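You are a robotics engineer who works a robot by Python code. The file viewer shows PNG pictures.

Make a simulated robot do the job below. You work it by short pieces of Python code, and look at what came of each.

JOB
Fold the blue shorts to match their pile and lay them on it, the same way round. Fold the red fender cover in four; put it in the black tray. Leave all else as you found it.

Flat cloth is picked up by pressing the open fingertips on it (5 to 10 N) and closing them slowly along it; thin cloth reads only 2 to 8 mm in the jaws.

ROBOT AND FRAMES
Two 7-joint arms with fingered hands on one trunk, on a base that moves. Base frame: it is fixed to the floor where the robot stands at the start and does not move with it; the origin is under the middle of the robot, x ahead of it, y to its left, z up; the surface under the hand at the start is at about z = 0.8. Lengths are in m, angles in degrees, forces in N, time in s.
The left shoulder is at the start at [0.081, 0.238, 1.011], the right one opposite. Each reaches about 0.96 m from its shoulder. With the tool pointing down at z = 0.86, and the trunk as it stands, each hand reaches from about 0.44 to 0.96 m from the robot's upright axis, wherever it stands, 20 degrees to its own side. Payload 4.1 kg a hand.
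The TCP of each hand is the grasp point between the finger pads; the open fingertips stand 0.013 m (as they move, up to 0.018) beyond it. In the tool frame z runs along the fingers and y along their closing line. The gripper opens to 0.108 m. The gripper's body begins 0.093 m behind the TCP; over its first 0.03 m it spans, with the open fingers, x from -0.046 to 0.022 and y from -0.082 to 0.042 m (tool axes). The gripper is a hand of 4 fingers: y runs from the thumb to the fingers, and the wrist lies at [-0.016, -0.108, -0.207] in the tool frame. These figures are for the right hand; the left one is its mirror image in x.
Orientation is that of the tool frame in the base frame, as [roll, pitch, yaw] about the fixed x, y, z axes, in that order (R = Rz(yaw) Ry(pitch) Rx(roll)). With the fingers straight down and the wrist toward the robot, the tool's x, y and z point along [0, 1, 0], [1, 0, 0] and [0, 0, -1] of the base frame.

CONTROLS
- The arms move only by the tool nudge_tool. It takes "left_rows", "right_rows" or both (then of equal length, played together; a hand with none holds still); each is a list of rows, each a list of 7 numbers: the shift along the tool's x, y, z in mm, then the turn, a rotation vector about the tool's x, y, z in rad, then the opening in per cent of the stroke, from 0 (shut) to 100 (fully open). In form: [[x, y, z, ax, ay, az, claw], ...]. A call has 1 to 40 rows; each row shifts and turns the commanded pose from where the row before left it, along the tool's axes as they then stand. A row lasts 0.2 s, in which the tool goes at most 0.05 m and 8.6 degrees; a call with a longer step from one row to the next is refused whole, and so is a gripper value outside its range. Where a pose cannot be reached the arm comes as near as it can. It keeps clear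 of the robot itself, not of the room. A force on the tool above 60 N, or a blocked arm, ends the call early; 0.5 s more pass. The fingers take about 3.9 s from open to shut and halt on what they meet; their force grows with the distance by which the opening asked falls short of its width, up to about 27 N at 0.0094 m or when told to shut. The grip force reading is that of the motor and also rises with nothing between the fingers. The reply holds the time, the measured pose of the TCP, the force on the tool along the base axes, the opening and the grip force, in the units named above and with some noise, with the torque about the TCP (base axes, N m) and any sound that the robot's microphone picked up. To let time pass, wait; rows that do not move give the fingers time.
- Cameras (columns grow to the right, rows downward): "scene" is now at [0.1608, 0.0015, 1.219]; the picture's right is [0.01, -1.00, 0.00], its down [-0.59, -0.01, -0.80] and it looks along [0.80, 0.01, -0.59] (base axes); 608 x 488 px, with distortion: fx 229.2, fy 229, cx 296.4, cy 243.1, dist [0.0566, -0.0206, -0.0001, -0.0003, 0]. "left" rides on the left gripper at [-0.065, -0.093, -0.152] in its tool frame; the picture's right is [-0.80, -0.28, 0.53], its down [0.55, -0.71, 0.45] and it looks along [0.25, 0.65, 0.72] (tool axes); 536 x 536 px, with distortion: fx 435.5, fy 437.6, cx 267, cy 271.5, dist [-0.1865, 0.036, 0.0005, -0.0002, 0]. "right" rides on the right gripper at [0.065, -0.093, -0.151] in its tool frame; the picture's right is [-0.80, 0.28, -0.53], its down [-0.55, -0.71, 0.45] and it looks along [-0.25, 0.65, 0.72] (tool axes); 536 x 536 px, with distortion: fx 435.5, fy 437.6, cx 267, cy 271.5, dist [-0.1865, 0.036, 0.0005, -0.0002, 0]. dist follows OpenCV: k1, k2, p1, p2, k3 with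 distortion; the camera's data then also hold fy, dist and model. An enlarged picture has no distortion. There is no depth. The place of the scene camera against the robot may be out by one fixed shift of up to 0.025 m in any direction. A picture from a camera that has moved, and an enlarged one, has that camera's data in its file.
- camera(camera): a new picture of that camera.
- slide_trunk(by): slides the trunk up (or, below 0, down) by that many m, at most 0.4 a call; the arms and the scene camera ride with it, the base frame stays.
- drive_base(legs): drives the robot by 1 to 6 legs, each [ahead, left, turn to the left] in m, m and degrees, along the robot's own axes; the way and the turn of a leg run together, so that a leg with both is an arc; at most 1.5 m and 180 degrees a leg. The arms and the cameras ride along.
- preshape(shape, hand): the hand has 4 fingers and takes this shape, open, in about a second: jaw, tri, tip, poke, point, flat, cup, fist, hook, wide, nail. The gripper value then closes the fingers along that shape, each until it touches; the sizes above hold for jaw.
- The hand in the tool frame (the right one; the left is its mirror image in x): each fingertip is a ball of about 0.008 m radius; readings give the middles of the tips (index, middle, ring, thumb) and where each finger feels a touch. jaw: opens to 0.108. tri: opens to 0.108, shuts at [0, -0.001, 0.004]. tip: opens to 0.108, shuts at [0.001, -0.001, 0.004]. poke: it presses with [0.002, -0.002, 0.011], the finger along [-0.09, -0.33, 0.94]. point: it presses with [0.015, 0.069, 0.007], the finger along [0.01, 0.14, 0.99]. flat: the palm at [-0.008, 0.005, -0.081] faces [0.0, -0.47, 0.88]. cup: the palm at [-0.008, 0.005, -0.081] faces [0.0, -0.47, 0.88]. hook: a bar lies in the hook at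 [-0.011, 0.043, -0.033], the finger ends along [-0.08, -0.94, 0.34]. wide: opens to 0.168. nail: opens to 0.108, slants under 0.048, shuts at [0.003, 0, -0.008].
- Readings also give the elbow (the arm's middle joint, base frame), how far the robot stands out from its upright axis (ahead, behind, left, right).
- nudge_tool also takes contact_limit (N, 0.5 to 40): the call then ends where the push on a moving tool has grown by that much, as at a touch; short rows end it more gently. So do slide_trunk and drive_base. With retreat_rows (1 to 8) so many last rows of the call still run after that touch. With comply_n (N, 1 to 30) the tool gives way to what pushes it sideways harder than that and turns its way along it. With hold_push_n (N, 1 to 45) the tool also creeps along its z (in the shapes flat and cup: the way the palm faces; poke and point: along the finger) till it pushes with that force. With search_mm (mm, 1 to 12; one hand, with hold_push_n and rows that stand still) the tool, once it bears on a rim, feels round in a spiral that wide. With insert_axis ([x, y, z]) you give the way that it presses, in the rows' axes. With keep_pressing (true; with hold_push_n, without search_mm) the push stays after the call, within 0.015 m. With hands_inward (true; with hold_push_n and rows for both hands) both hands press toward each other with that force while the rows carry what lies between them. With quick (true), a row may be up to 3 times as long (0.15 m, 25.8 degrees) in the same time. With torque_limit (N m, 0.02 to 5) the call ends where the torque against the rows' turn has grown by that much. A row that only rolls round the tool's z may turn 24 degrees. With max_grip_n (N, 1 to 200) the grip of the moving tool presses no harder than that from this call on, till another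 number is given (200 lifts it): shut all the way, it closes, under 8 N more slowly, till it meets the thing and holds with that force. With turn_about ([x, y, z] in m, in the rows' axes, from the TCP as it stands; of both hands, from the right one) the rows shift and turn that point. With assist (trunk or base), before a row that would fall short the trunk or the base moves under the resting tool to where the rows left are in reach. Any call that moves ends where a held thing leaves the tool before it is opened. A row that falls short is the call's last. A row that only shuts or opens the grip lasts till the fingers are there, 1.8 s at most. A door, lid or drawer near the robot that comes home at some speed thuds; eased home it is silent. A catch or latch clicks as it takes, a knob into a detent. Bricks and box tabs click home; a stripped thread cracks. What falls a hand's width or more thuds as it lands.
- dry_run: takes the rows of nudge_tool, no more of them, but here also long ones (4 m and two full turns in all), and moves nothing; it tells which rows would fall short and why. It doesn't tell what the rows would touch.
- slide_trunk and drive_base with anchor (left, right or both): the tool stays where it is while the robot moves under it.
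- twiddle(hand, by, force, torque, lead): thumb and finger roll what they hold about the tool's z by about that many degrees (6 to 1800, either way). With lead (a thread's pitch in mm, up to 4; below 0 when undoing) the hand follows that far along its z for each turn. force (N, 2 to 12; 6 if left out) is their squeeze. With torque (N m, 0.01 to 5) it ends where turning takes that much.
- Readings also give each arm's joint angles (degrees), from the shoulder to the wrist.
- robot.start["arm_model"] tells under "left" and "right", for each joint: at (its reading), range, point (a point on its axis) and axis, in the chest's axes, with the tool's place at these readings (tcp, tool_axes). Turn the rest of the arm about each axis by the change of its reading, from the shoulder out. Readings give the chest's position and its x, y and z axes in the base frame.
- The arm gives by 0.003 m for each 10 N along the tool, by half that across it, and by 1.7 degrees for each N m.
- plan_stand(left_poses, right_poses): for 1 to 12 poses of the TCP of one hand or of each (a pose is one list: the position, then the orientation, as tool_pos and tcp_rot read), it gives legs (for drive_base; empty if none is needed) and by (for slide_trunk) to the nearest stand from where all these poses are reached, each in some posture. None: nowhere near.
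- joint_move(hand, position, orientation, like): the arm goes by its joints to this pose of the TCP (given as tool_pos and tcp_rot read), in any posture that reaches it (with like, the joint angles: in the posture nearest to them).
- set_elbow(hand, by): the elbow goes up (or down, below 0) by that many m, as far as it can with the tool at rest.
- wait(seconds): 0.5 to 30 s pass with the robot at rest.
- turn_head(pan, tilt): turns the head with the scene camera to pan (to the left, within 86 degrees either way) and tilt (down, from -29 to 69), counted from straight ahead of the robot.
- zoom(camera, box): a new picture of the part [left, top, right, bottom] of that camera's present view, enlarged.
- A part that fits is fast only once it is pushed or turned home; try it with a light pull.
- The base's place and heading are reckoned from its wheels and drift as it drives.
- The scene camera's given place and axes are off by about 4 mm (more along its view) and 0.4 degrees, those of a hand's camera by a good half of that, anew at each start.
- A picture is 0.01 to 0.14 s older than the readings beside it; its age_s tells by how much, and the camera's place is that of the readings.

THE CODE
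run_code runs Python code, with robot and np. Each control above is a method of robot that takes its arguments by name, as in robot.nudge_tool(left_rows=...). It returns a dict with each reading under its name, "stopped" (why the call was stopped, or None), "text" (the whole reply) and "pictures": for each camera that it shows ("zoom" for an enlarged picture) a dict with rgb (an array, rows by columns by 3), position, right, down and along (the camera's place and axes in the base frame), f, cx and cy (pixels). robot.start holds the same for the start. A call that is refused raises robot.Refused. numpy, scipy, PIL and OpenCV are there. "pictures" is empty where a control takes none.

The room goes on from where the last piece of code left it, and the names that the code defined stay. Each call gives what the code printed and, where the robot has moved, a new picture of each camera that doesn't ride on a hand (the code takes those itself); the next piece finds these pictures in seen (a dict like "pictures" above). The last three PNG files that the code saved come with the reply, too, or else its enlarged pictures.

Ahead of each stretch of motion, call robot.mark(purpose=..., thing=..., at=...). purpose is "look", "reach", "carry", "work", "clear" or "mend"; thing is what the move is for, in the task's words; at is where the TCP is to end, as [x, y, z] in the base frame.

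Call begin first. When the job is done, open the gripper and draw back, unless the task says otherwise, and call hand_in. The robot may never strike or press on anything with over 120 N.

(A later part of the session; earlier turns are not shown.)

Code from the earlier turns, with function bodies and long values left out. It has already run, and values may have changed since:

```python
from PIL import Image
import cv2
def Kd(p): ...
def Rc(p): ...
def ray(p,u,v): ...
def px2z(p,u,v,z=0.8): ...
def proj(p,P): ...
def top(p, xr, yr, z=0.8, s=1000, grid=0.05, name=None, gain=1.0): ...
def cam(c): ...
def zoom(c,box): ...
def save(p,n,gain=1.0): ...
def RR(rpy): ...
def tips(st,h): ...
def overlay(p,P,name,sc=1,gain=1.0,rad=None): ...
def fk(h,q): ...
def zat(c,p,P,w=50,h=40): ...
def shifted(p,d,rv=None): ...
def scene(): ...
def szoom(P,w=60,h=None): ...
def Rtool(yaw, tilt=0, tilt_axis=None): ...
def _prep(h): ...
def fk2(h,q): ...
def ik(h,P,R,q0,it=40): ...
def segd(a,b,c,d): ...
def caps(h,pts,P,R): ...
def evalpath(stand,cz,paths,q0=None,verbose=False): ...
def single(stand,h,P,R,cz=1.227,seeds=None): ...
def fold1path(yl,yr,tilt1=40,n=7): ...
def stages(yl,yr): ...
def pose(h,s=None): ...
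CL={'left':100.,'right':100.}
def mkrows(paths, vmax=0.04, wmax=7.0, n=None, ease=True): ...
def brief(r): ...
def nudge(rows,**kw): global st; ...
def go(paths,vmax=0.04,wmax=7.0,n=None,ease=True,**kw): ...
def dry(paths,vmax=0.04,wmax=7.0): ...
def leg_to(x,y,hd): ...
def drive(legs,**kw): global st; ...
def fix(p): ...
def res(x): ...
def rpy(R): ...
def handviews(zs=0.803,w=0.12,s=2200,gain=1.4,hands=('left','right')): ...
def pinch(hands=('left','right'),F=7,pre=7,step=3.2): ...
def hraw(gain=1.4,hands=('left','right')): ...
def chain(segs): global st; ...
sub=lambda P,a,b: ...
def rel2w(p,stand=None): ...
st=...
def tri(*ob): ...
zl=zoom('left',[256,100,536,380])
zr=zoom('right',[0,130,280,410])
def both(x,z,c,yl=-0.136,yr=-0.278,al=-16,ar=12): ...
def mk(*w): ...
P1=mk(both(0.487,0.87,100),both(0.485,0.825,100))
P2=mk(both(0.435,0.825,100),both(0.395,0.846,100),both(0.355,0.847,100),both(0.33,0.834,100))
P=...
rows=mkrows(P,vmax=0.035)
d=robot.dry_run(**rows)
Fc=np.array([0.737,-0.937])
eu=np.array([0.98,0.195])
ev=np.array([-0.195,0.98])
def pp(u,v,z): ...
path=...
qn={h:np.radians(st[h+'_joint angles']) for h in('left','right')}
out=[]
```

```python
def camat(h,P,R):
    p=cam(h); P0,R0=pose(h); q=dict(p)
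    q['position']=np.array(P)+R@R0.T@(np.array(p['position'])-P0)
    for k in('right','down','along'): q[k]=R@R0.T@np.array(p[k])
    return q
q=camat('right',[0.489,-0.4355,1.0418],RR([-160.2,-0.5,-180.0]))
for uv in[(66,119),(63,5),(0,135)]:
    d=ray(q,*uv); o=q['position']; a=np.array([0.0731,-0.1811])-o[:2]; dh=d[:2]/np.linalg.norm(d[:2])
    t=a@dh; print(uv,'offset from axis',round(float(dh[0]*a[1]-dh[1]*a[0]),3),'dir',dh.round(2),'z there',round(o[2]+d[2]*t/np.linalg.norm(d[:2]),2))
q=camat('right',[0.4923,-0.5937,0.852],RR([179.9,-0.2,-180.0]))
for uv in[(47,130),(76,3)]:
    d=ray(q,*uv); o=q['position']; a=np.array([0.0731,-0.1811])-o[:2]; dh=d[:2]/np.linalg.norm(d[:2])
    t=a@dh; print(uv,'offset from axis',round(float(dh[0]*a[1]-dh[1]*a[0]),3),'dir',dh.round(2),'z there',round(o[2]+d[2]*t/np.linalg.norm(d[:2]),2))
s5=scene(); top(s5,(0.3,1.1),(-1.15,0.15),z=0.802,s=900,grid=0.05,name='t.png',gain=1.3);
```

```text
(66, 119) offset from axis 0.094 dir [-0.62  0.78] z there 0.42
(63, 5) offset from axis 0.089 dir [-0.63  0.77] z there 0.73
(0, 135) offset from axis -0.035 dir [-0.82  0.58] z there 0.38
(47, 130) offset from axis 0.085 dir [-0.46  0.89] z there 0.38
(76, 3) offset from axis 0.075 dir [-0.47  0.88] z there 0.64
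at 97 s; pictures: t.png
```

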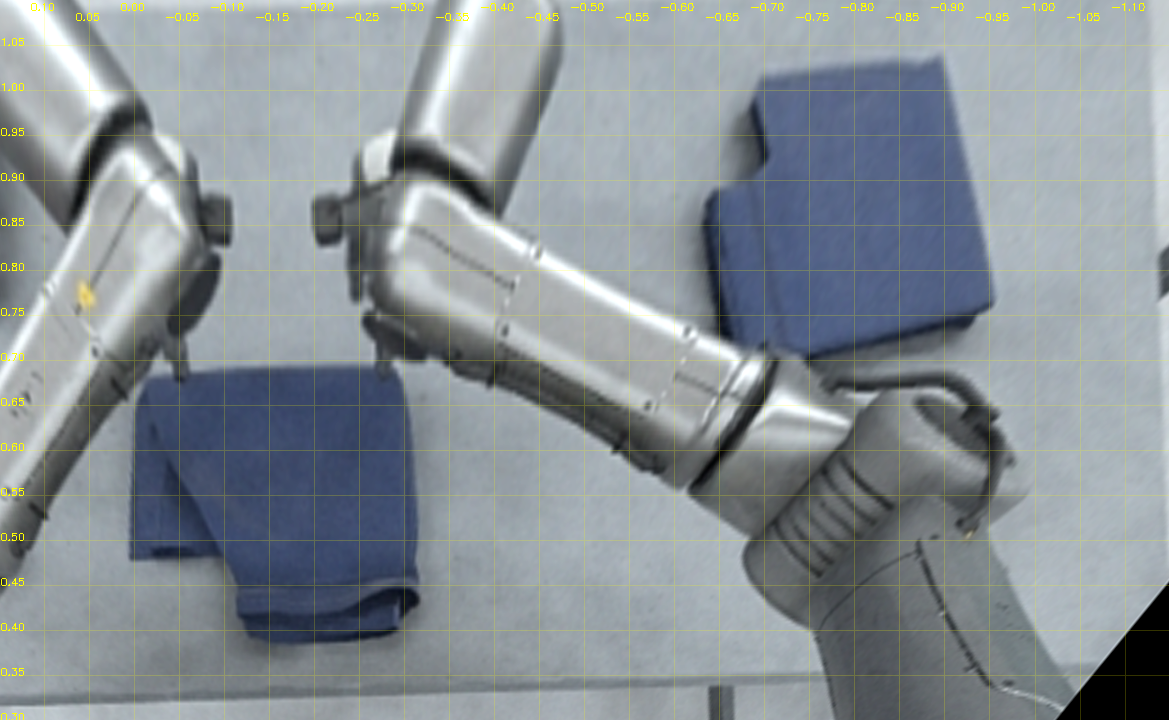

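```python
robot.mark(purpose='reach',thing='blue shorts, folded edge',at=[0.638,-0.173,0.815])
P=dict(left=[([0.634,-0.092,0.85],Rtool(-7),56),([0.633,-0.093,0.823],Rtool(-7),56)],right=[([0.64,-0.255,0.85],Rtool(9),56),([0.64,-0.254,0.823],Rtool(9),56)])
rows=mkrows(P,vmax=0.02); d=robot.dry_run(**rows); print(d['text'])
def pinch(hands=('left','right'),F=7,pre=7,step=3.2,**kw):
    c0=max(CL[h] for h in hands); n=int(np.ceil(c0/step)); rows={}
    for h in hands:
        cs=[CL[h]]*pre+list(np.linspace(CL[h],0,n+1)[1:])+[0,0]
        rows[h+'_rows']=[[0,0,0,0,0,0,float(c)] for c in cs]
    r=nudge(rows,hold_push_n=F,**kw)
    for h in hands: print(h,st[h+'_fingertips'])
    return r
if 'every row is in reach' in d['text']:
    nudge(rows)
    pinch(F=6,pre=6,step=3.4,max_grip_n=15)
    hraw()
    za=szoom([0.55,-0.17,0.81],62); save(za,'z1.png',1.7)
```

```text
every row is in reach
left fingertips at the last pose, as now bent (base frame): [[0.669, -0.106, 0.819], [0.672, -0.088, 0.82], [0.675, -0.071, 0.824], [0.597, -0.085, 0.82]]
right fingertips at the last pose, as now bent (base frame): [[0.676, -0.241, 0.819], [0.678, -0.258, 0.819], [0.683, -0.276, 0.823], [0.603, -0.264, 0.82]]
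t 99.2 stopped None base [-0.0956, -0.2166, 0.0] chest z 1.2261
  left [0.6334, -0.0939, 0.8226] [179.8, 0.0, 83.2] F [0.0, 0.4, 1.5] w 0.0602 g 0.0 q [38.3, 21.0, -38.8, 87.1, 16.9, -73.2, 41.0] elb [0.246, 0.115, 0.959]
  right [0.6405, -0.254, 0.8229] [-179.7, 0.2, 99.3] F [-1.0, -0.5, 0.5] w 0.0602 g 0.1 q [53.1, 25.9, -63.8, 83.3, 26.9, -66.0, 61.2] elb [0.31, -0.542, 1.034]
  extra: ["left joints allow a turn about the tool's z of: [100.0, -30.0]", "right joints allow a turn about the tool's z of: [30.0, -90.0]"]
t 106.3 stopped None base [-0.0956, -0.2166, 0.0] chest z 1.2261
  left [0.6336, -0.0943, 0.8181] [179.7, 0.1, 83.1] F [1.0, -1.6, 6.8] w 0.0144 g 14.9 q [38.1, 20.8, -38.9, 86.4, 16.6, -72.3, 40.9] elb [0.244, 0.114, 0.957]
  right [0.6409, -0.2539, 0.8203] [179.9, 0.0, 99.1] F [-0.7, 0.7, 6.3] w 0.0144 g 15.4 q [52.8, 25.7, -63.7, 82.9, 26.2, -65.5, 61.3] elb [0.308, -0.541, 1.032]
  extra: ['left_mean force: [1.01, -0.14, 5.25]', 'right_mean force: [-0.48, 0.12, 5.57]', "left joints allow a turn about the tool's z of: [100.0, -30.0]", "right joints allow a turn about the tool's z of: [30.0, -90.0]"]
left [[-0.009, 0.0155, 0.0031], [0.0102, 0.0153, 0.0045], [0.0273, 0.0125, 0.0008], [-0.0014, -0.0086, 0.001]]
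right [[0.0089, 0.0138, 0.0034], [-0.0092, 0.0143, 0.0037], [-0.0283, 0.0132, 0.0009], [0.001, -0.009, 0.0013]]
at 107 s; pictures: scene, h.png, z1.png
```

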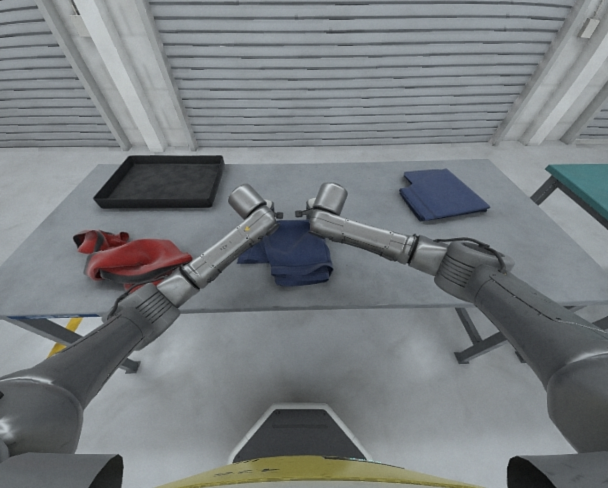

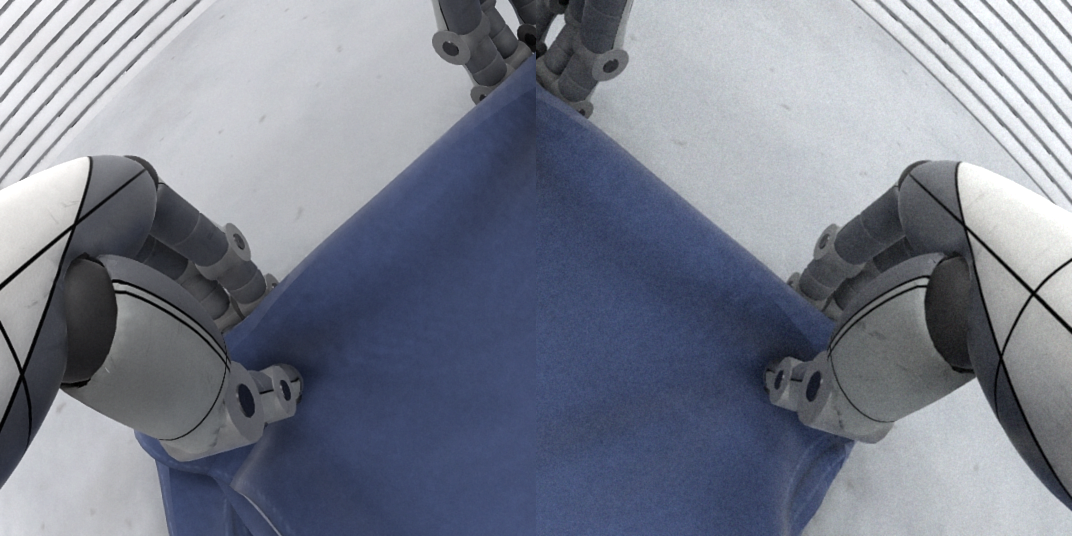

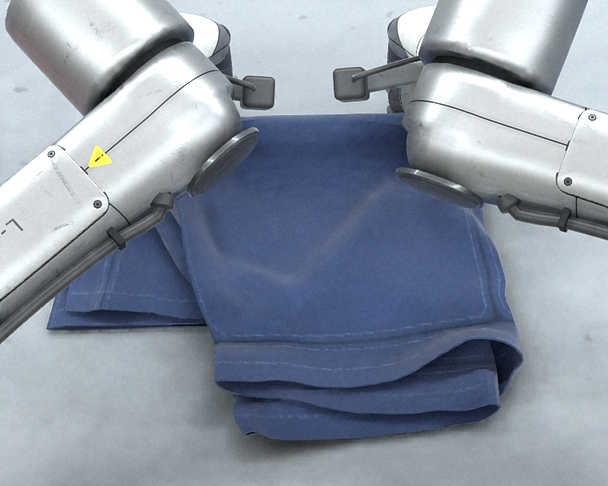

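```python
robot.mark(purpose='carry',thing='blue shorts',at=[0.585,-0.15,1.08])
P=dict(left=[([0.63,-0.094,0.86],Rtool(-7),0),([0.6,-0.09,0.98],Rtool(-9),0),([0.595,-0.07,1.08],Rtool(-17),0)],
       right=[([0.637,-0.253,0.86],Rtool(9),0),([0.601,-0.249,0.98],Rtool(7),0),([0.574,-0.228,1.08],Rtool(-1),0)])
rows=mkrows(P,vmax=0.022); d=robot.dry_run(**rows); print(d['text'])
if 'every row is in reach' in d['text']:
    nudge(rows)
    hraw()
    za=szoom([0.58,-0.15,0.95],75); save(za,'z1.png',1.7)
path=dict(left=[(pp(.20,.27,1.08),Rtool(-88)),(pp(.20,.15,0.96),Rtool(-88)),(pp(.20,.045,0.845),Rtool(-88)),(pp(.20,.02,0.9),Rtool(-88))],
          right=[(pp(.04,.27,1.08),Rtool(-72)),(pp(.04,.15,0.96),Rtool(-72)),(pp(.04,.045,0.845),Rtool(-72)),(pp(.04,.02,0.9),Rtool(-72))])
out=[]
for x in(0.14,0.16):
  for y in(-0.4,-0.45,-0.5,-0.55,-0.6,-0.65,-0.7):
   for hd in(-20,-30,-35,-40,-45,-50,-60):
    w=evalpath((x,y,hd),1.226,path,qn); out.append([round(float(v),3) for v in (w['err'],x,y,hd,w['lim'],w['aa'],w['body'],np.degrees(evalpath.q['left'][3]),np.degrees(evalpath.q['right'][3]))])
out.sort(key=lambda a:(a[0],a[4]))
for o in out[:16]: print(o)
```

```text
every row is in reach
left fingertips at the last pose, as now bent (base frame): [[0.607, -0.081, 1.073], [0.611, -0.064, 1.073], [0.614, -0.047, 1.076], [0.586, -0.068, 1.076]]
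right fingertips at the last pose, as now bent (base frame): [[0.588, -0.219, 1.073], [0.589, -0.238, 1.073], [0.586, -0.256, 1.076], [0.565, -0.227, 1.075]]
t 110.5 stopped None base [-0.0956, -0.2166, 0.0] chest z 1.2253
  left [0.5948, -0.0689, 1.0769] [179.9, 0.0, 73.2] F [0.0, -1.9, -2.3] w 0.0109 g 15.0 q [52.4, 29.5, -24.3, 109.4, 39.3, -102.2, 34.1] elb [0.308, 0.152, 1.055]
  right [0.5742, -0.2276, 1.0758] [-180.0, 0.0, 89.2] F [0.2, 1.7, -0.9] w 0.0096 g 14.9 q [68.3, 28.5, -51.3, 108.0, 39.9, -104.1, 74.6] elb [0.358, -0.533, 1.136]
  extra: ["left joints allow a turn about the tool's z of: [200.0, -20.0]", "right joints allow a turn about the tool's z of: [50.0, -170.0]"]
[0.0, 0.16, -0.5, -40.0, 0.812, -0.003, 0.214, 52.946, 67.883]
[0.0, 0.16, -0.5, -45.0, 0.812, -0.003, 0.194, 61.988, 59.063]
[0.0, 0.16, -0.55, -40.0, 0.813, -0.003, 0.189, 65.483, 69.597]
[0.0, 0.16, -0.45, -40.0, 0.814, -0.003, 0.237, 23.713, 64.621]
[0.0, 0.16, -0.5, -35.0, 0.814, -0.003, 0.232, 39.257, 75.489]
[0.0, 0.16, -0.45, -45.0, 0.817, -0.003, 0.219, 46.799, 54.94]
[0.0, 0.16, -0.55, -35.0, 0.821, -0.003, 0.208, 57.067, 76.917]
[0.0, 0.14, -0.55, -30.0, 0.823, -0.003, 0.227, 24.935, 77.424]
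[0.0, 0.14, -0.55, -35.0, 0.823, -0.003, 0.206, 47.634, 70.047]
[0.0, 0.16, -0.6, -35.0, 0.824, -0.003, 0.182, 67.824, 77.029]
[0.0, 0.14, -0.5, -40.0, 0.825, -0.003, 0.211, 42.269, 59.656]
[0.0, 0.14, -0.55, -40.0, 0.825, -0.003, 0.183, 58.144, 61.584]
[0.0, 0.14, -0.6, -30.0, 0.827, -0.003, 0.201, 50.743, 77.427]
[0.0, 0.14, -0.45, -45.0, 0.829, -0.003, 0.213, 32.109, 43.062]
[0.0, 0.14, -0.5, -45.0, 0.83, -0.003, 0.187, 54.205, 48.578]
[0.0, 0.14, -0.6, -35.0, 0.83, -0.003, 0.178, 60.649, 70.129]
at 112 s; pictures: scene, h.png, z1.png
```

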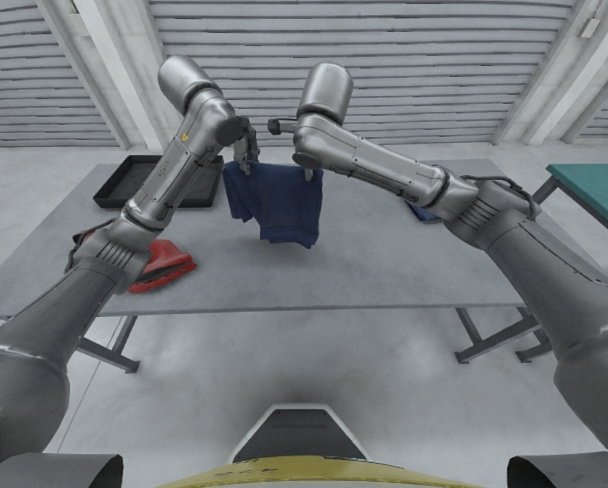

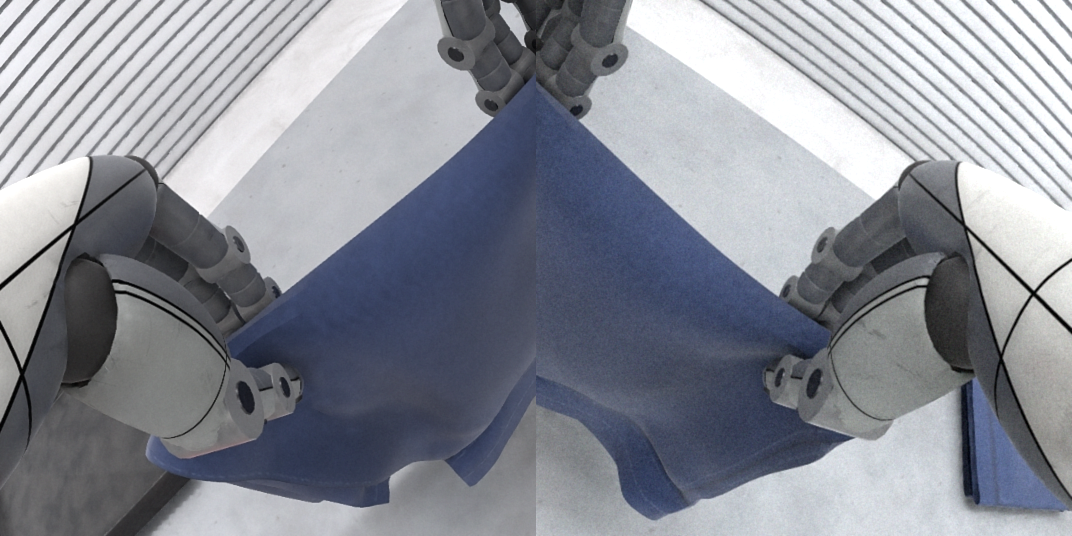

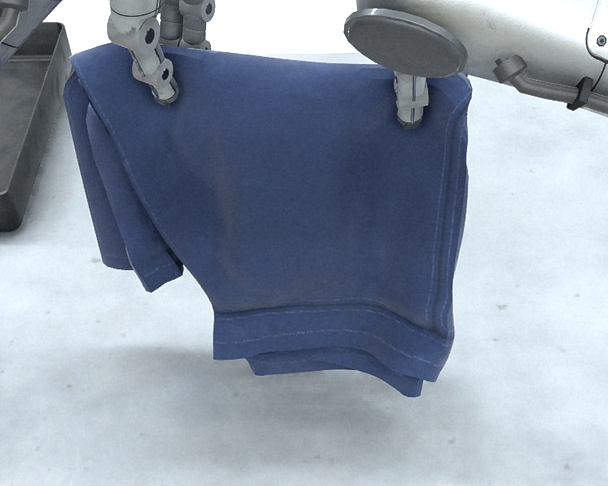

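```python
pl,pr=pose('left')[0],pose('right')[0]; e=(pl-pr); e[2]=0; e/=np.linalg.norm(e); nrm=np.array([e[1],-e[0],0])
def onplane(p,u,v,o,n):
    d=ray(p,u,v); return p['position']+d*((o-p['position'])@n)/(d@n)
for n,uv in dict(waist_low=(420,396),waist_lowL=(256,375),top_L=(214,358),top_R=(436,381),hem_in=(150,291),hem_out=(104,266)).items():
    print(n,[onplane(za,*uv,pr+k*nrm,nrm).round(3).tolist() for k in(-0.03,0,0.03)])
print(tri((za,214,358),(hc_left,389,503)),tri((za,436,381),(hc_right,655-536,519)),tri((za,436,381),(hc_left,470,487)))
```

```text
waist_low [[0.542, -0.242, 0.813], [0.572, -0.244, 0.776], [0.602, -0.247, 0.739]]
waist_lowL [[0.56, -0.103, 0.819], [0.591, -0.098, 0.782], [0.622, -0.092, 0.745]]
top_L [[0.564, -0.069, 0.835], [0.596, -0.061, 0.8], [0.627, -0.054, 0.764]]
top_R [[0.541, -0.254, 0.834], [0.57, -0.257, 0.799], [0.6, -0.261, 0.763]]
hem_in [[0.57, -0.028, 0.909], [0.601, -0.018, 0.877], [0.633, -0.007, 0.846]]
hem_out [[0.574, 0.004, 0.931], [0.606, 0.016, 0.901], [0.638, 0.029, 0.871]]
(array([ 0.5713, -0.0416,  0.834 ]), [32.2, 31.6]) (array([ 0.513 , -0.2505,  0.8673]), [0.6, 0.6]) (array([ 0.5054, -0.1642,  0.9099]), [118.1, 135.8])
at 112 s; pictures: none, as the robot has not moved
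```

```python
robot.mark(purpose='carry',thing='blue shorts',at=[0.72,-0.63,1.08])
lg=leg_to(0.145,-0.24,-40); print(lg)
drive([lg])
hraw()
s6=scene(); top(s6,(0.3,1.15),(-1.15,-0.2),z=0.82,s=1000,grid=0.05,name='t.png',gain=1.3);
```

```text
[0.23891570127412387, 0.061543460926124685, -40.0]
t 114.9 stopped None base [0.1497, -0.2381, -39.5] chest z 1.2253
  left [0.7671, -0.568, 1.0766] [180.0, 0.1, 33.5] F [0.4, -1.2, -0.4] w 0.009 g 14.9 q [52.3, 29.5, -24.3, 109.3, 39.2, -102.2, 34.1] elb [0.688, -0.215, 1.055]
  right [0.6497, -0.6772, 1.076] [-179.9, 0.0, 49.0] F [0.8, 1.8, -1.2] w 0.009 g 14.7 q [68.3, 28.5, -51.2, 107.9, 39.9, -104.4, 74.8] elb [0.289, -0.773, 1.136]
at 116 s; pictures: scene, h.png, t.png
```

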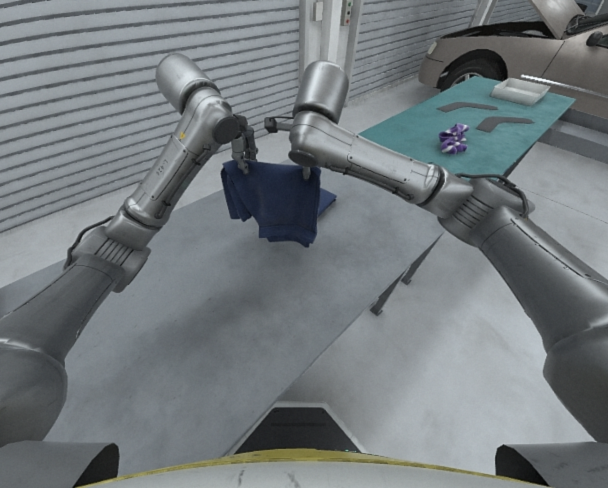

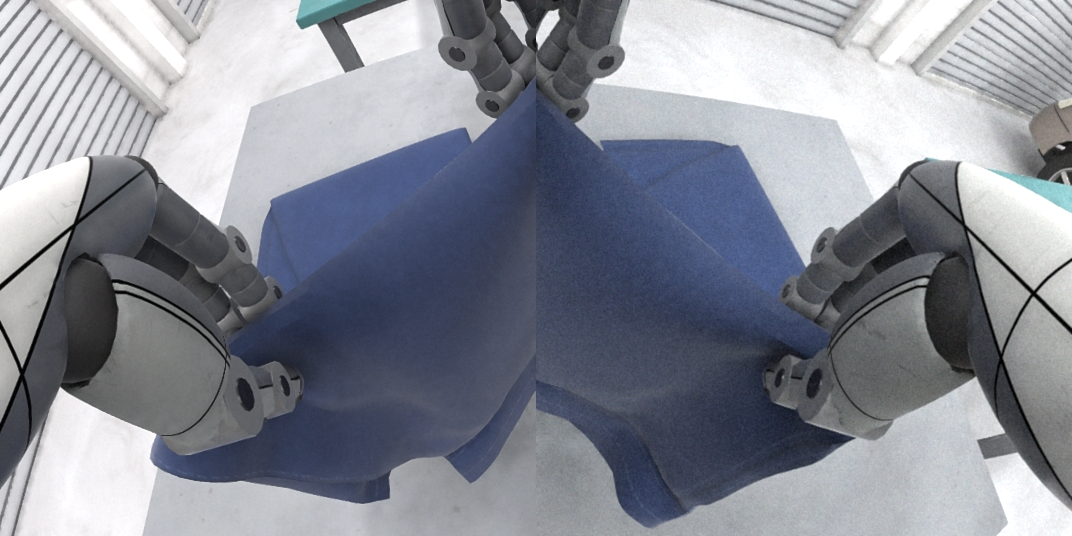

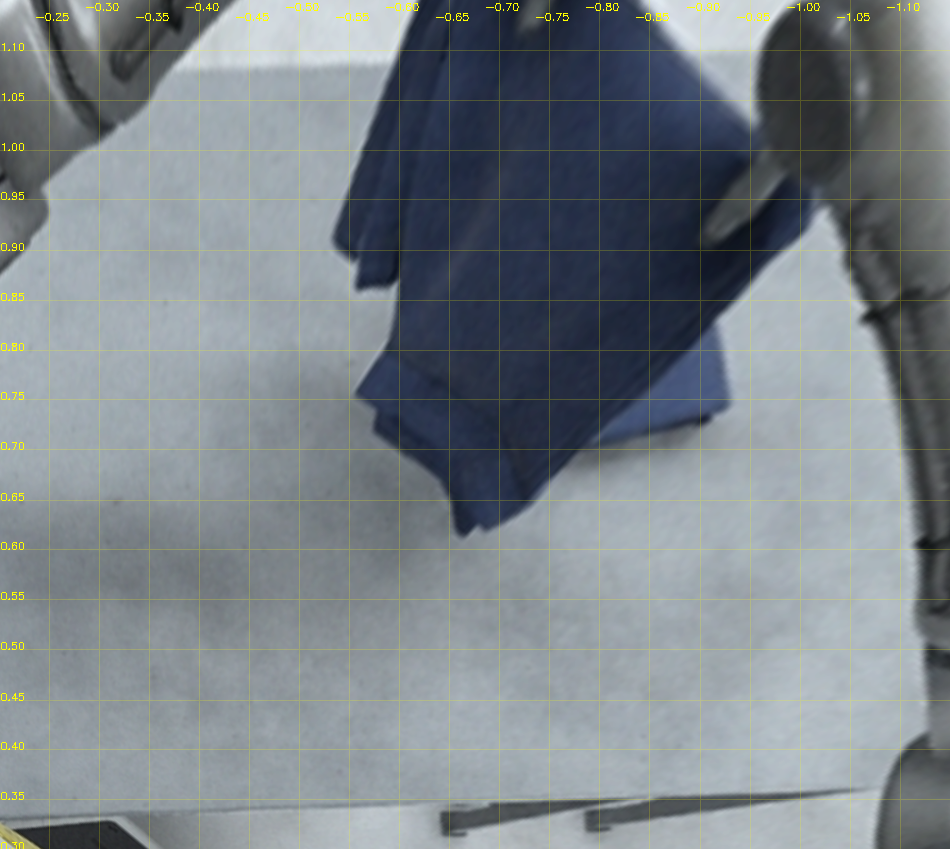

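```python
print('Fo',tri((hc_left,271,200),(hc_right,738-536,146)),px2z(hc_left,271,200,0.821).round(3),px2z(hc_right,738-536,146,0.821).round(3))
print('Fc',px2z(hc_left,465,128,0.821).round(3), 'hem',px2z(hc_right,603-536,141,0.813).round(3))
zz=szoom([0.74,-0.92,0.82],40); save(zz,'z1.png',1.7)
print('table corner far',px2z(hc_left,253,105,0.8).round(3),px2z(hc_right,835-536,120,0.8).round(3))
```

```text
Fo (array([ 1.0007, -0.8694,  0.8267]), [0.7, 0.8]) [ 1.004 -0.873  0.821] [ 1.007 -0.875  0.821]
Fc [ 0.733 -0.932  0.821] hem [ 0.998 -0.688  0.813]
table corner far [ 1.123 -1.135  0.8  ] [ 1.131 -1.133  0.8  ]
at 118 s; pictures: z1.png
```

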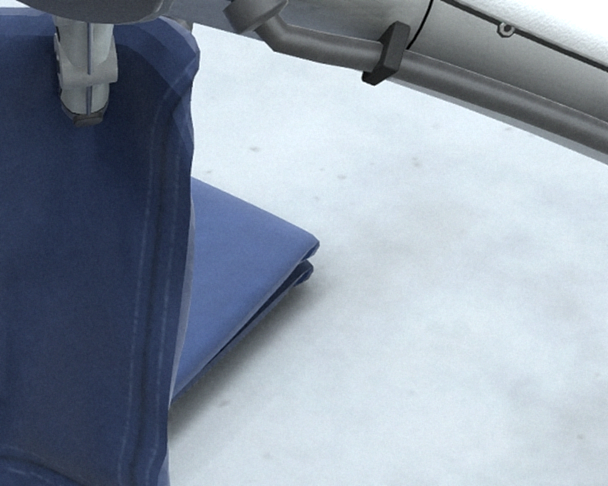

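```python
Fc=np.array([0.734,-0.930]); eu=np.array([0.978,0.207]); ev=np.array([-0.207,0.978])
robot.mark(purpose='carry',thing='blue shorts',at=pp(0.12,0.235,1.08).tolist())
def pair(c,hd,z,sep=0.158,tilt=0,cl=0):
    e=np.array([-np.sin(np.radians(hd)),np.cos(np.radians(hd))]); ax=[-e[0],-e[1],0]
    return (np.r_[c+e*sep/2,z],Rtool(hd-9.4,tilt,ax),cl),(np.r_[c-e*sep/2,z],Rtool(hd+6.6,tilt,ax),cl)
c0=(pose('left')[0]+pose('right')[0])[:2]/2; c1=pp(0.12,0.235,0)[:2]
P=mk(pair((c0+c1)/2+[0,0.01],-62,1.085),pair(c1,-77.7,1.08))
rows=mkrows(P,vmax=0.02,wmax=4); d=robot.dry_run(**rows); print(d['text'])
if 'every row is in reach' in d['text']:
    nudge(rows)
    drive([leg_to(0.15,-0.5,-42)],anchor='both')
    hraw()
    za=szoom([0.8,-0.7,0.92],75); save(za,'z1.png',1.7)
```

```text
every row is in reach
left fingertips at the last pose, as now bent (base frame): [[0.871, -0.672, 1.077], [0.89, -0.671, 1.077], [0.907, -0.666, 1.08], [0.878, -0.651, 1.079]]
right fingertips at the last pose, as now bent (base frame): [[0.738, -0.7, 1.077], [0.721, -0.707, 1.077], [0.702, -0.71, 1.08], [0.723, -0.683, 1.079]]
t 121.7 stopped None base [0.1498, -0.238, -39.5] chest z 1.2247
  left [0.8799, -0.6583, 1.0813] [179.9, -0.1, 3.0] F [-0.6, 0.3, -0.4] w 0.009 g 14.6 q [71.0, 26.8, -24.7, 61.6, 61.7, -82.4, -15.4] elb [0.698, -0.291, 1.161]
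  right [0.7251, -0.6921, 1.0809] [180.0, 0.2, 19.1] F [0.7, 0.2, -0.4] w 0.0086 g 15.0 q [82.9, 19.2, -63.0, 81.4, 45.4, -107.4, 99.0] elb [0.364, -0.718, 1.2069]
  extra: ["left joints allow a turn about the tool's z of: [20.0, -10.0]", "right joints allow a turn about the tool's z of: [30.0, -140.0]"]
t 128.2 stopped None base [0.1427, -0.5, -42.0] chest z 1.2251
  left [0.8814, -0.6527, 1.0805] [179.9, 0.0, 2.9] F [-0.4, 0.5, -1.3] w 0.009 g 14.8 q [40.1, 52.3, -2.2, 102.9, 76.2, -95.8, -11.2] elb [0.72, -0.324, 1.084]
  right [0.7271, -0.687, 1.0805] [-180.0, 0.1, 18.8] F [-0.8, 1.0, -0.4] w 0.0086 g 14.7 q [95.3, -5.2, -68.3, 78.5, 56.9, -116.0, 122.5] elb [0.432, -0.826, 1.2381]
at 129 s; pictures: scene, h.png, z1.png
```

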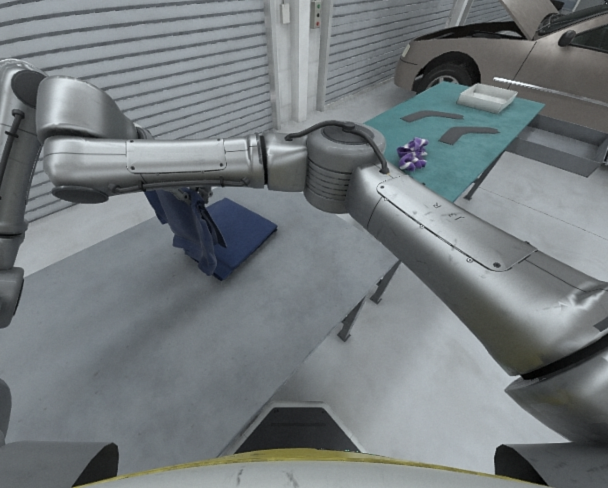

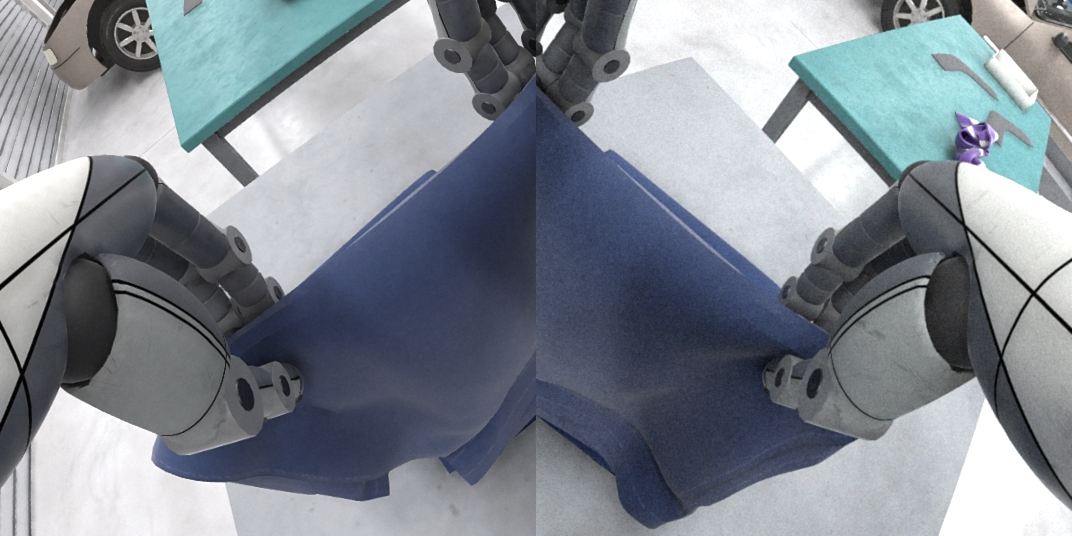

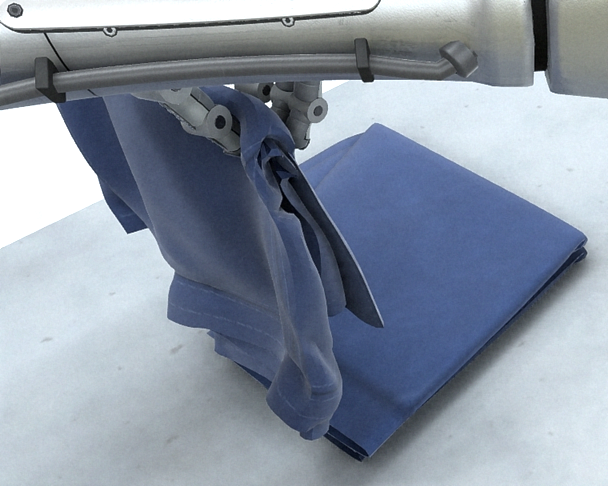

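```python
Fo_=px2z(za,375,123,0.821); Fc_=px2z(za,587,240,0.821); Wc_=px2z(za,368,455,0.818)
print('scene: Fo',Fo_.round(3),'Fc',Fc_.round(3),'Wc',Wc_.round(3))
print('hand: Fc',px2z(hc_left,433,171,0.821).round(3),'Fo',px2z(hc_right,611-536,149,0.821).round(3))
def uvz(P): return np.array([(P[:2]-Fc)@eu,(P[:2]-Fc)@ev,P[2]]).round(3)
for n,uv in dict(hem_outer=(383,327),hem_inner=(340,312),waist=(315,438),flap=(293,150),waist_top=(268,400)).items():
    print(n,[uvz(onplane(za,*uv,pp(u,0,0),np.r_[eu,0])).tolist() for u in(0.0,0.02,0.04)])
print('waist far corner',uvz(onplane(za,168,319,pp(0.19,0,0),np.r_[eu,0])),uvz(onplane(za,216,352,pp(0.17,0,0),np.r_[eu,0])))
print('hands',uvz(pose('left')[0]),uvz(pose('right')[0]))
print(tri((za,168,319),(hc_left,389,495)))
```

```text
scene: Fo [ 1.012 -0.862  0.821] Fc [ 0.739 -0.918  0.821] Wc [ 0.676 -0.657  0.818]
hand: Fc [ 0.731 -0.922  0.821] Fo [ 1.006 -0.871  0.821]
hem_outer [[0.0, 0.231, 0.922], [0.02, 0.22, 0.897], [0.04, 0.21, 0.872]]
hem_inner [[0.0, 0.255, 0.962], [0.02, 0.246, 0.939], [0.04, 0.237, 0.916]]
waist [[0.0, 0.307, 0.877], [0.02, 0.301, 0.85], [0.04, 0.294, 0.823]]
flap [[0.0, 0.244, 1.09], [0.02, 0.234, 1.073], [0.04, 0.224, 1.056]]
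waist_top [[-0.0, 0.322, 0.94], [0.02, 0.316, 0.916], [0.04, 0.31, 0.892]]
waist far corner [0.19  0.299 0.862] [0.17  0.287 0.822]
hands [0.202 0.241 1.08 ] [0.044 0.239 1.08 ]
(array([ 0.9327, -0.6133,  0.7963]), [16.5, 14.7])
at 129 s; pictures: none, as the robot has not moved
```

```python
Fc=np.array([0.733,-0.921]); eu=np.array([0.981,0.192]); ev=np.array([-0.192,0.981])
robot.mark(purpose='carry',thing='blue shorts',at=pp(0.122,0.048,0.85).tolist())
W=[(0.232,1.04),(0.218,1.0),(0.155,0.94),(0.095,0.888),(0.05,0.853)]
P=mk(*[pair(pp(0.122,v,0)[:2],-78.4,z) for v,z in W])
rows=mkrows(P,vmax=0.018,wmax=4); d=robot.dry_run(**rows); print(d['text'])
if 'every row is in reach' in d['text']:
    nudge(rows)
    hraw()
    za=szoom([0.83,-0.79,0.84],60); save(za,'z1.png',1.7)
    s6=scene(); top(s6,(0.55,1.15),(-1.1,-0.5),z=0.83,s=1300,grid=0.05,name='t.png',gain=1.3);
```

```text
every row is in reach
left fingertips at the last pose, as now bent (base frame): [[0.913, -0.847, 0.849], [0.931, -0.846, 0.849], [0.948, -0.842, 0.852], [0.92, -0.826, 0.851]]
right fingertips at the last pose, as now bent (base frame): [[0.778, -0.872, 0.849], [0.761, -0.879, 0.849], [0.742, -0.882, 0.852], [0.764, -0.856, 0.851]]
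t 134.3 stopped None base [0.1427, -0.5, -42.0] chest z 1.2246
  left [0.9205, -0.8334, 0.8551] [180.0, 0.0, 2.4] F [-1.9, 0.4, 3.6] w 0.009 g 14.9 q [49.6, 29.2, -20.6, 60.9, 59.8, -69.4, -31.1] elb [0.685, -0.486, 1.04]
  right [0.7654, -0.864, 0.8559] [-179.9, 0.1, 18.3] F [0.6, 2.4, 6.8] w 0.0086 g 14.8 q [86.9, 0.0, -101.4, 60.5, 60.4, -77.5, 119.0] elb [0.41, -0.874, 1.178]
  extra: ["left joints allow a turn about the tool's z of: [20.0, -10.0]", "right joints allow a turn about the tool's z of: [20.0, -80.0]"]
at 134 s; pictures: scene, h.png, z1.png, t.png
```

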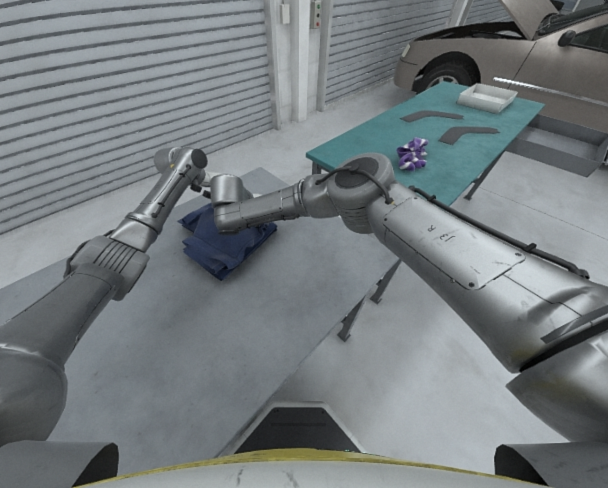

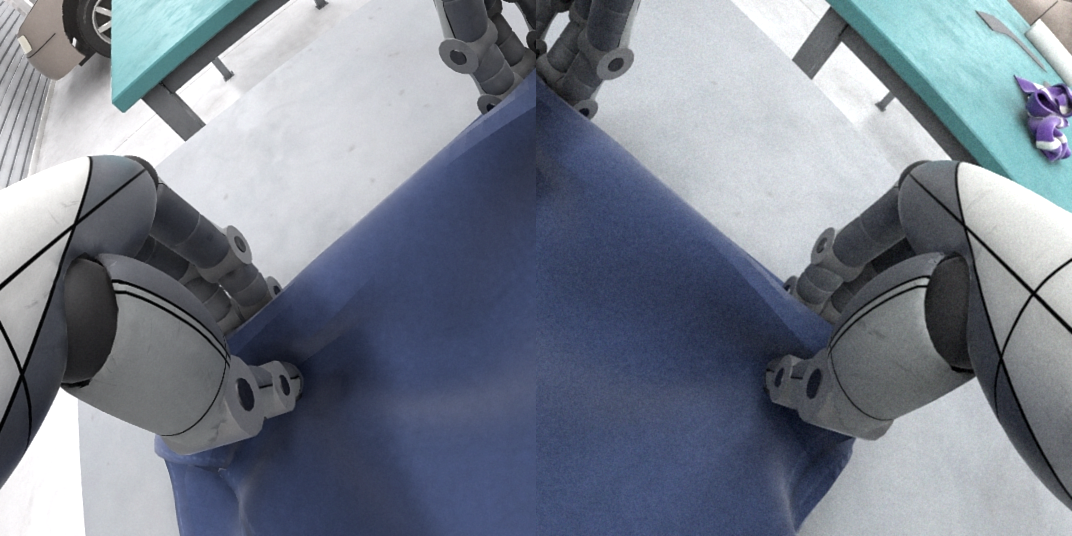

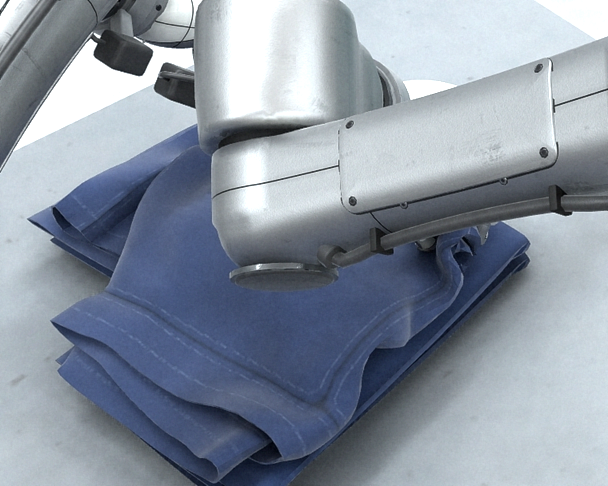

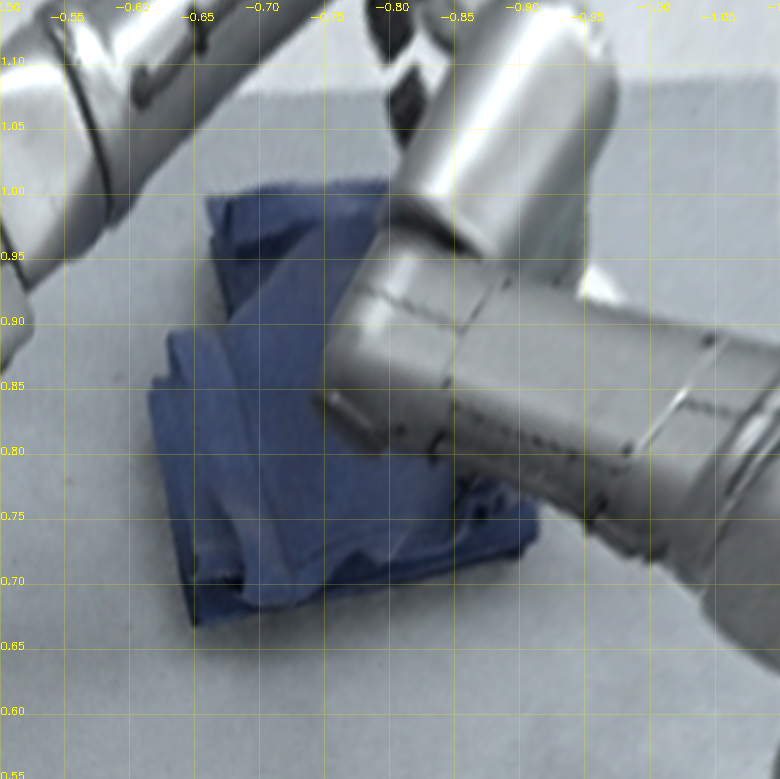

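```python
robot.mark(purpose='clear',thing='blue shorts',at=pp(0.10,0.07,0.97).tolist())
P=mk(pair(pp(0.119,0.044,0)[:2],-78.4,0.866,cl=10),pair(pp(0.119,0.036,0)[:2],-78.4,0.868,cl=60),pair(pp(0.11,0.04,0)[:2],-76,0.95,sep=0.18,cl=75))
rows=chain([(sub(P,0,1),dict(n=3,ease=False)),(sub(P,1,2),dict(n=10,ease=False)),(sub(P,2,3),dict(n=5))])
d=robot.dry_run(**rows); print(d['text'])
if 'every row is in reach' in d['text']:
    nudge(rows)
    hraw()
    za=szoom([0.83,-0.79,0.84],60); save(za,'z1.png',1.7)
```

```text
every row is in reach
left fingertips at the last pose, as now bent (base frame): [[0.913, -0.853, 0.944], [0.932, -0.852, 0.944], [0.948, -0.846, 0.947], [0.919, -0.832, 0.946]]
right fingertips at the last pose, as now bent (base frame): [[0.758, -0.891, 0.943], [0.742, -0.899, 0.943], [0.722, -0.901, 0.946], [0.743, -0.874, 0.945]]
t 141.4 stopped None base [0.1427, -0.5, -42.0] chest z 1.2258
  left [0.9206, -0.8385, 0.948] [179.8, -0.1, 4.2] F [1.0, -0.6, -0.1] w 0.0829 g 0.0 q [53.0, 32.2, -18.8, 69.1, 59.3, -77.2, -22.3] elb [0.701, -0.483, 1.069]
  right [0.7453, -0.8831, 0.9477] [179.9, -0.2, 20.6] F [-1.1, 1.2, 0.5] w 0.0826 g 0.1 q [94.5, 11.2, -97.6, 77.4, 63.2, -81.8, 119.8] elb [0.39, -0.927, 1.251]
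  extra: ["left joints allow a turn about the tool's z of: [30.0, -20.0]", "right joints allow a turn about the tool's z of: [40.0, -80.0]"]
at 141 s; pictures: scene, h.png, z1.png
```

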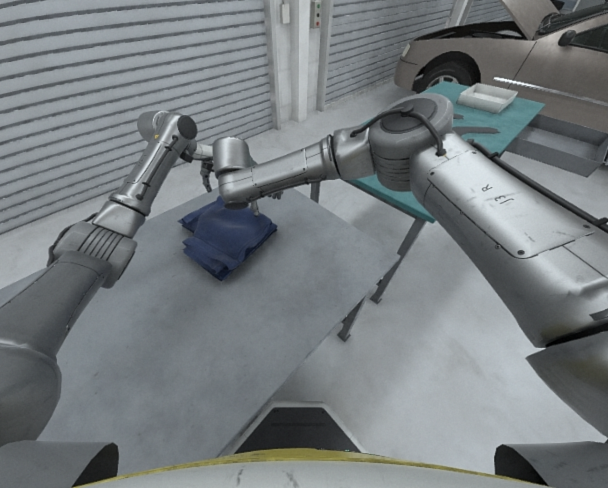

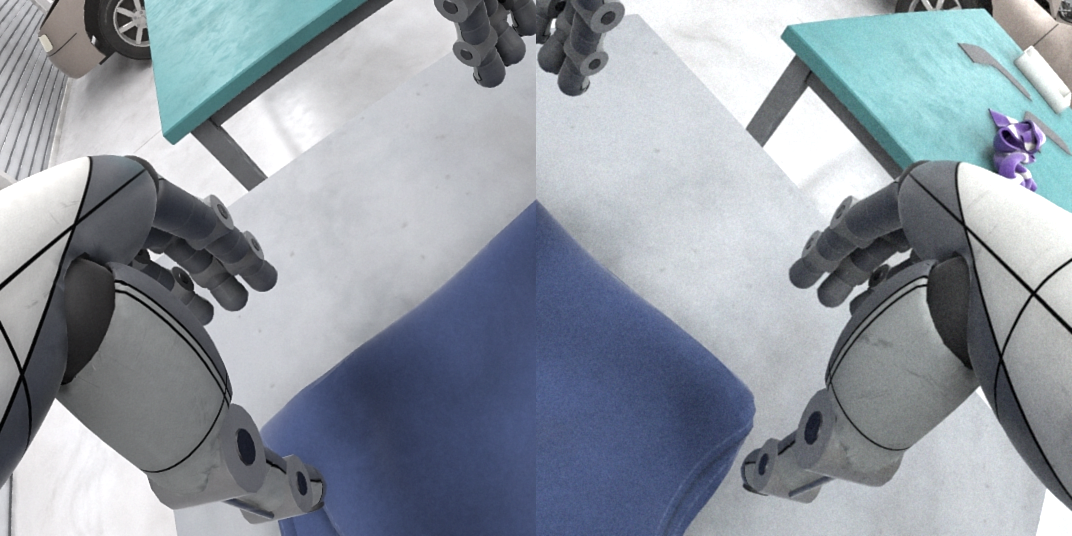

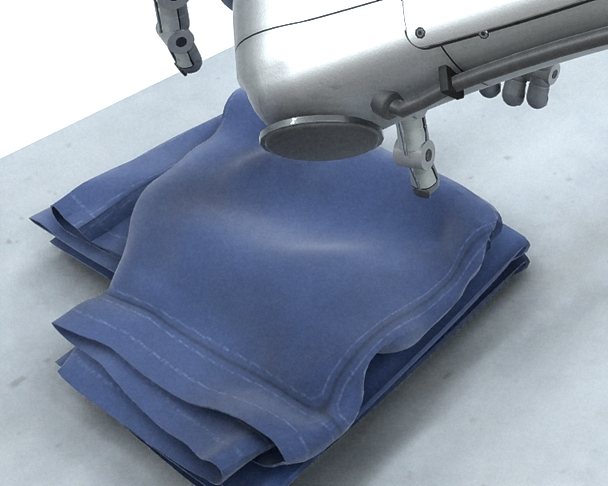

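```python
zb_=szoom([0.74,-0.86,0.84],30); save(zb_,'z1.png',1.9)
a=top(hc_left,(0.65,1.1),(-1.0,-0.6),z=0.85,s=1200,gain=1.4); b=top(hc_right,(0.65,1.1),(-1.0,-0.6),z=0.85,s=1200,gain=1.4)
for im in(a,b):
    pts=np.array([pp(0,0,0),pp(0.275,0,0),pp(0.3,0.19,0),pp(0.19,0.19,0),pp(0.19,0.275,0),pp(0,0.275,0)])
    cv2.polylines(im,[np.stack([(-0.6-pts[:,1])*1200,(1.1-pts[:,0])*1200],1).astype(np.int32)],True,(0,255,0),1)
Image.fromarray(np.hstack([a,b])).save('t.png')
print(tri((za,497,213),(hc_right,754-536,420)))
```

```text
(array([ 0.7275, -0.885 ,  0.881 ]), [3.0, 3.8])
at 141 s; pictures: z1.png, t.png
```

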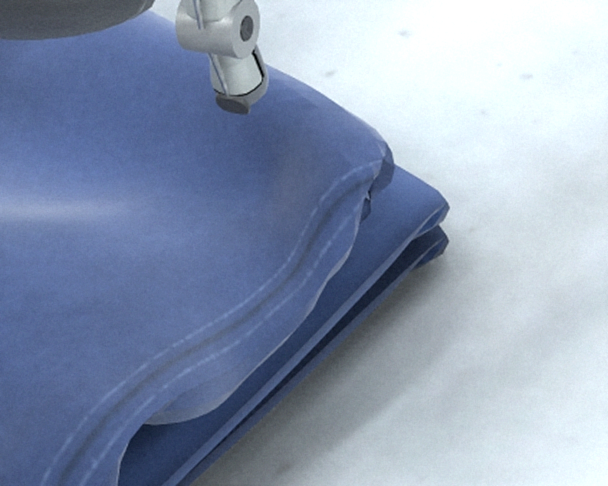

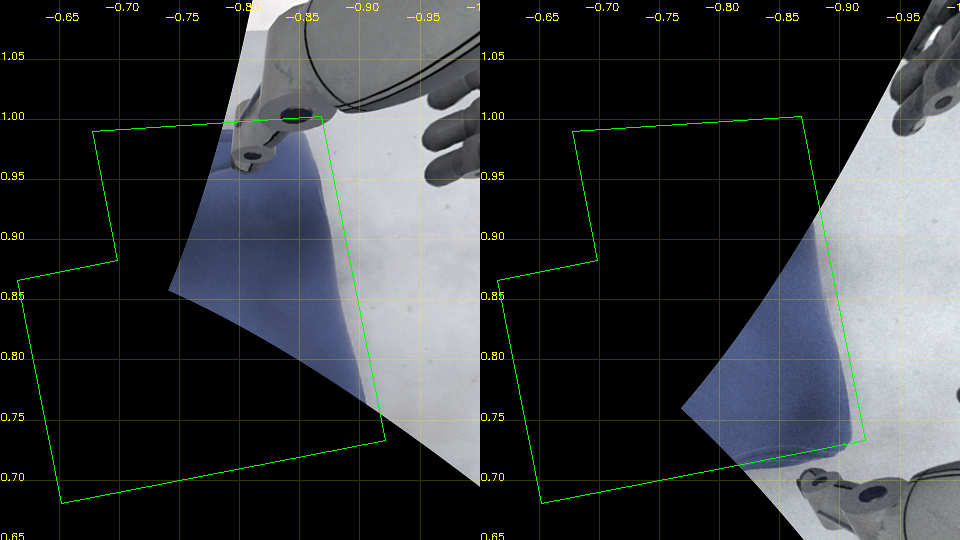

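```python
robot.mark(purpose='work',thing='blue shorts, patting the folded edge down',at=pp(0.125,0.07,0.85).tolist())
P=mk(pair(pp(0.125,0.125,0)[:2],-78.4,0.905,sep=0.165,cl=80),pair(pp(0.125,0.125,0)[:2],-78.4,0.878,sep=0.165,cl=80),pair(pp(0.125,0.09,0)[:2],-78.4,0.872,sep=0.165,cl=80),pair(pp(0.125,0.072,0)[:2],-78.4,0.856,sep=0.165,cl=80))
rows=mkrows(P,vmax=0.016); d=robot.dry_run(**rows); print(d['text'])
if 'every row is in reach' in d['text']:
    nudge(rows)
    nudge({h+'_rows':[[0,0,0,0,0,0,80]]*7 for h in('left','right')},hold_push_n=9)
    hraw()
    za=szoom([0.83,-0.79,0.84],60); save(za,'z1.png',1.7)
```

```text
every row is in reach
left fingertips at the last pose, as now bent (base frame): [[0.916, -0.859, 0.851], [0.934, -0.858, 0.852], [0.953, -0.858, 0.855], [0.925, -0.762, 0.853]]
right fingertips at the last pose, as now bent (base frame): [[0.785, -0.886, 0.851], [0.767, -0.891, 0.851], [0.75, -0.897, 0.856], [0.742, -0.799, 0.853]]
t 145.2 stopped None base [0.1427, -0.5, -42.1] chest z 1.2247
  left [0.9225, -0.8094, 0.8563] [-180.0, 0.0, 2.4] F [0.8, 0.1, 1.8] w 0.079 g 1.5 q [46.6, 31.3, -19.1, 65.6, 60.1, -71.0, -30.5] elb [0.6861, -0.463, 1.031]
  right [0.7617, -0.8428, 0.8571] [179.7, 0.2, 18.1] F [0.0, 2.2, 4.1] w 0.0822 g 0.0 q [88.2, -1.0, -102.3, 62.8, 61.4, -78.9, 122.1] elb [0.414, -0.867, 1.183]
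  extra: ["left joints allow a turn about the tool's z of: [30.0, -10.0]", "right joints allow a turn about the tool's z of: [20.0, -80.0]"]
t 147.2 stopped None base [0.1427, -0.5, -42.1] chest z 1.2247
  left [0.9223, -0.8098, 0.8514] [179.6, -0.1, 2.3] F [-0.3, -1.5, 8.7] w 0.0774 g 0.5 q [46.3, 31.1, -19.1, 65.1, 60.2, -70.2, -31.3] elb [0.685, -0.463, 1.029]
  right [0.761, -0.8435, 0.854] [179.6, 0.2, 18.1] F [1.3, -0.6, 6.9] w 0.0678 g 3.1 q [87.8, -1.2, -102.5, 62.5, 61.0, -78.7, 122.2] elb [0.413, -0.866, 1.181]
  extra: ['left_mean force: [0.27, -0.96, 5.53]', 'right_mean force: [0.42, 1.47, 7.0]', "left joints allow a turn about the tool's z of: [30.0, -10.0]", "right joints allow a turn about the tool's z of: [20.0, -80.0]"]
at 147 s; pictures: scene, h.png, z1.png
```

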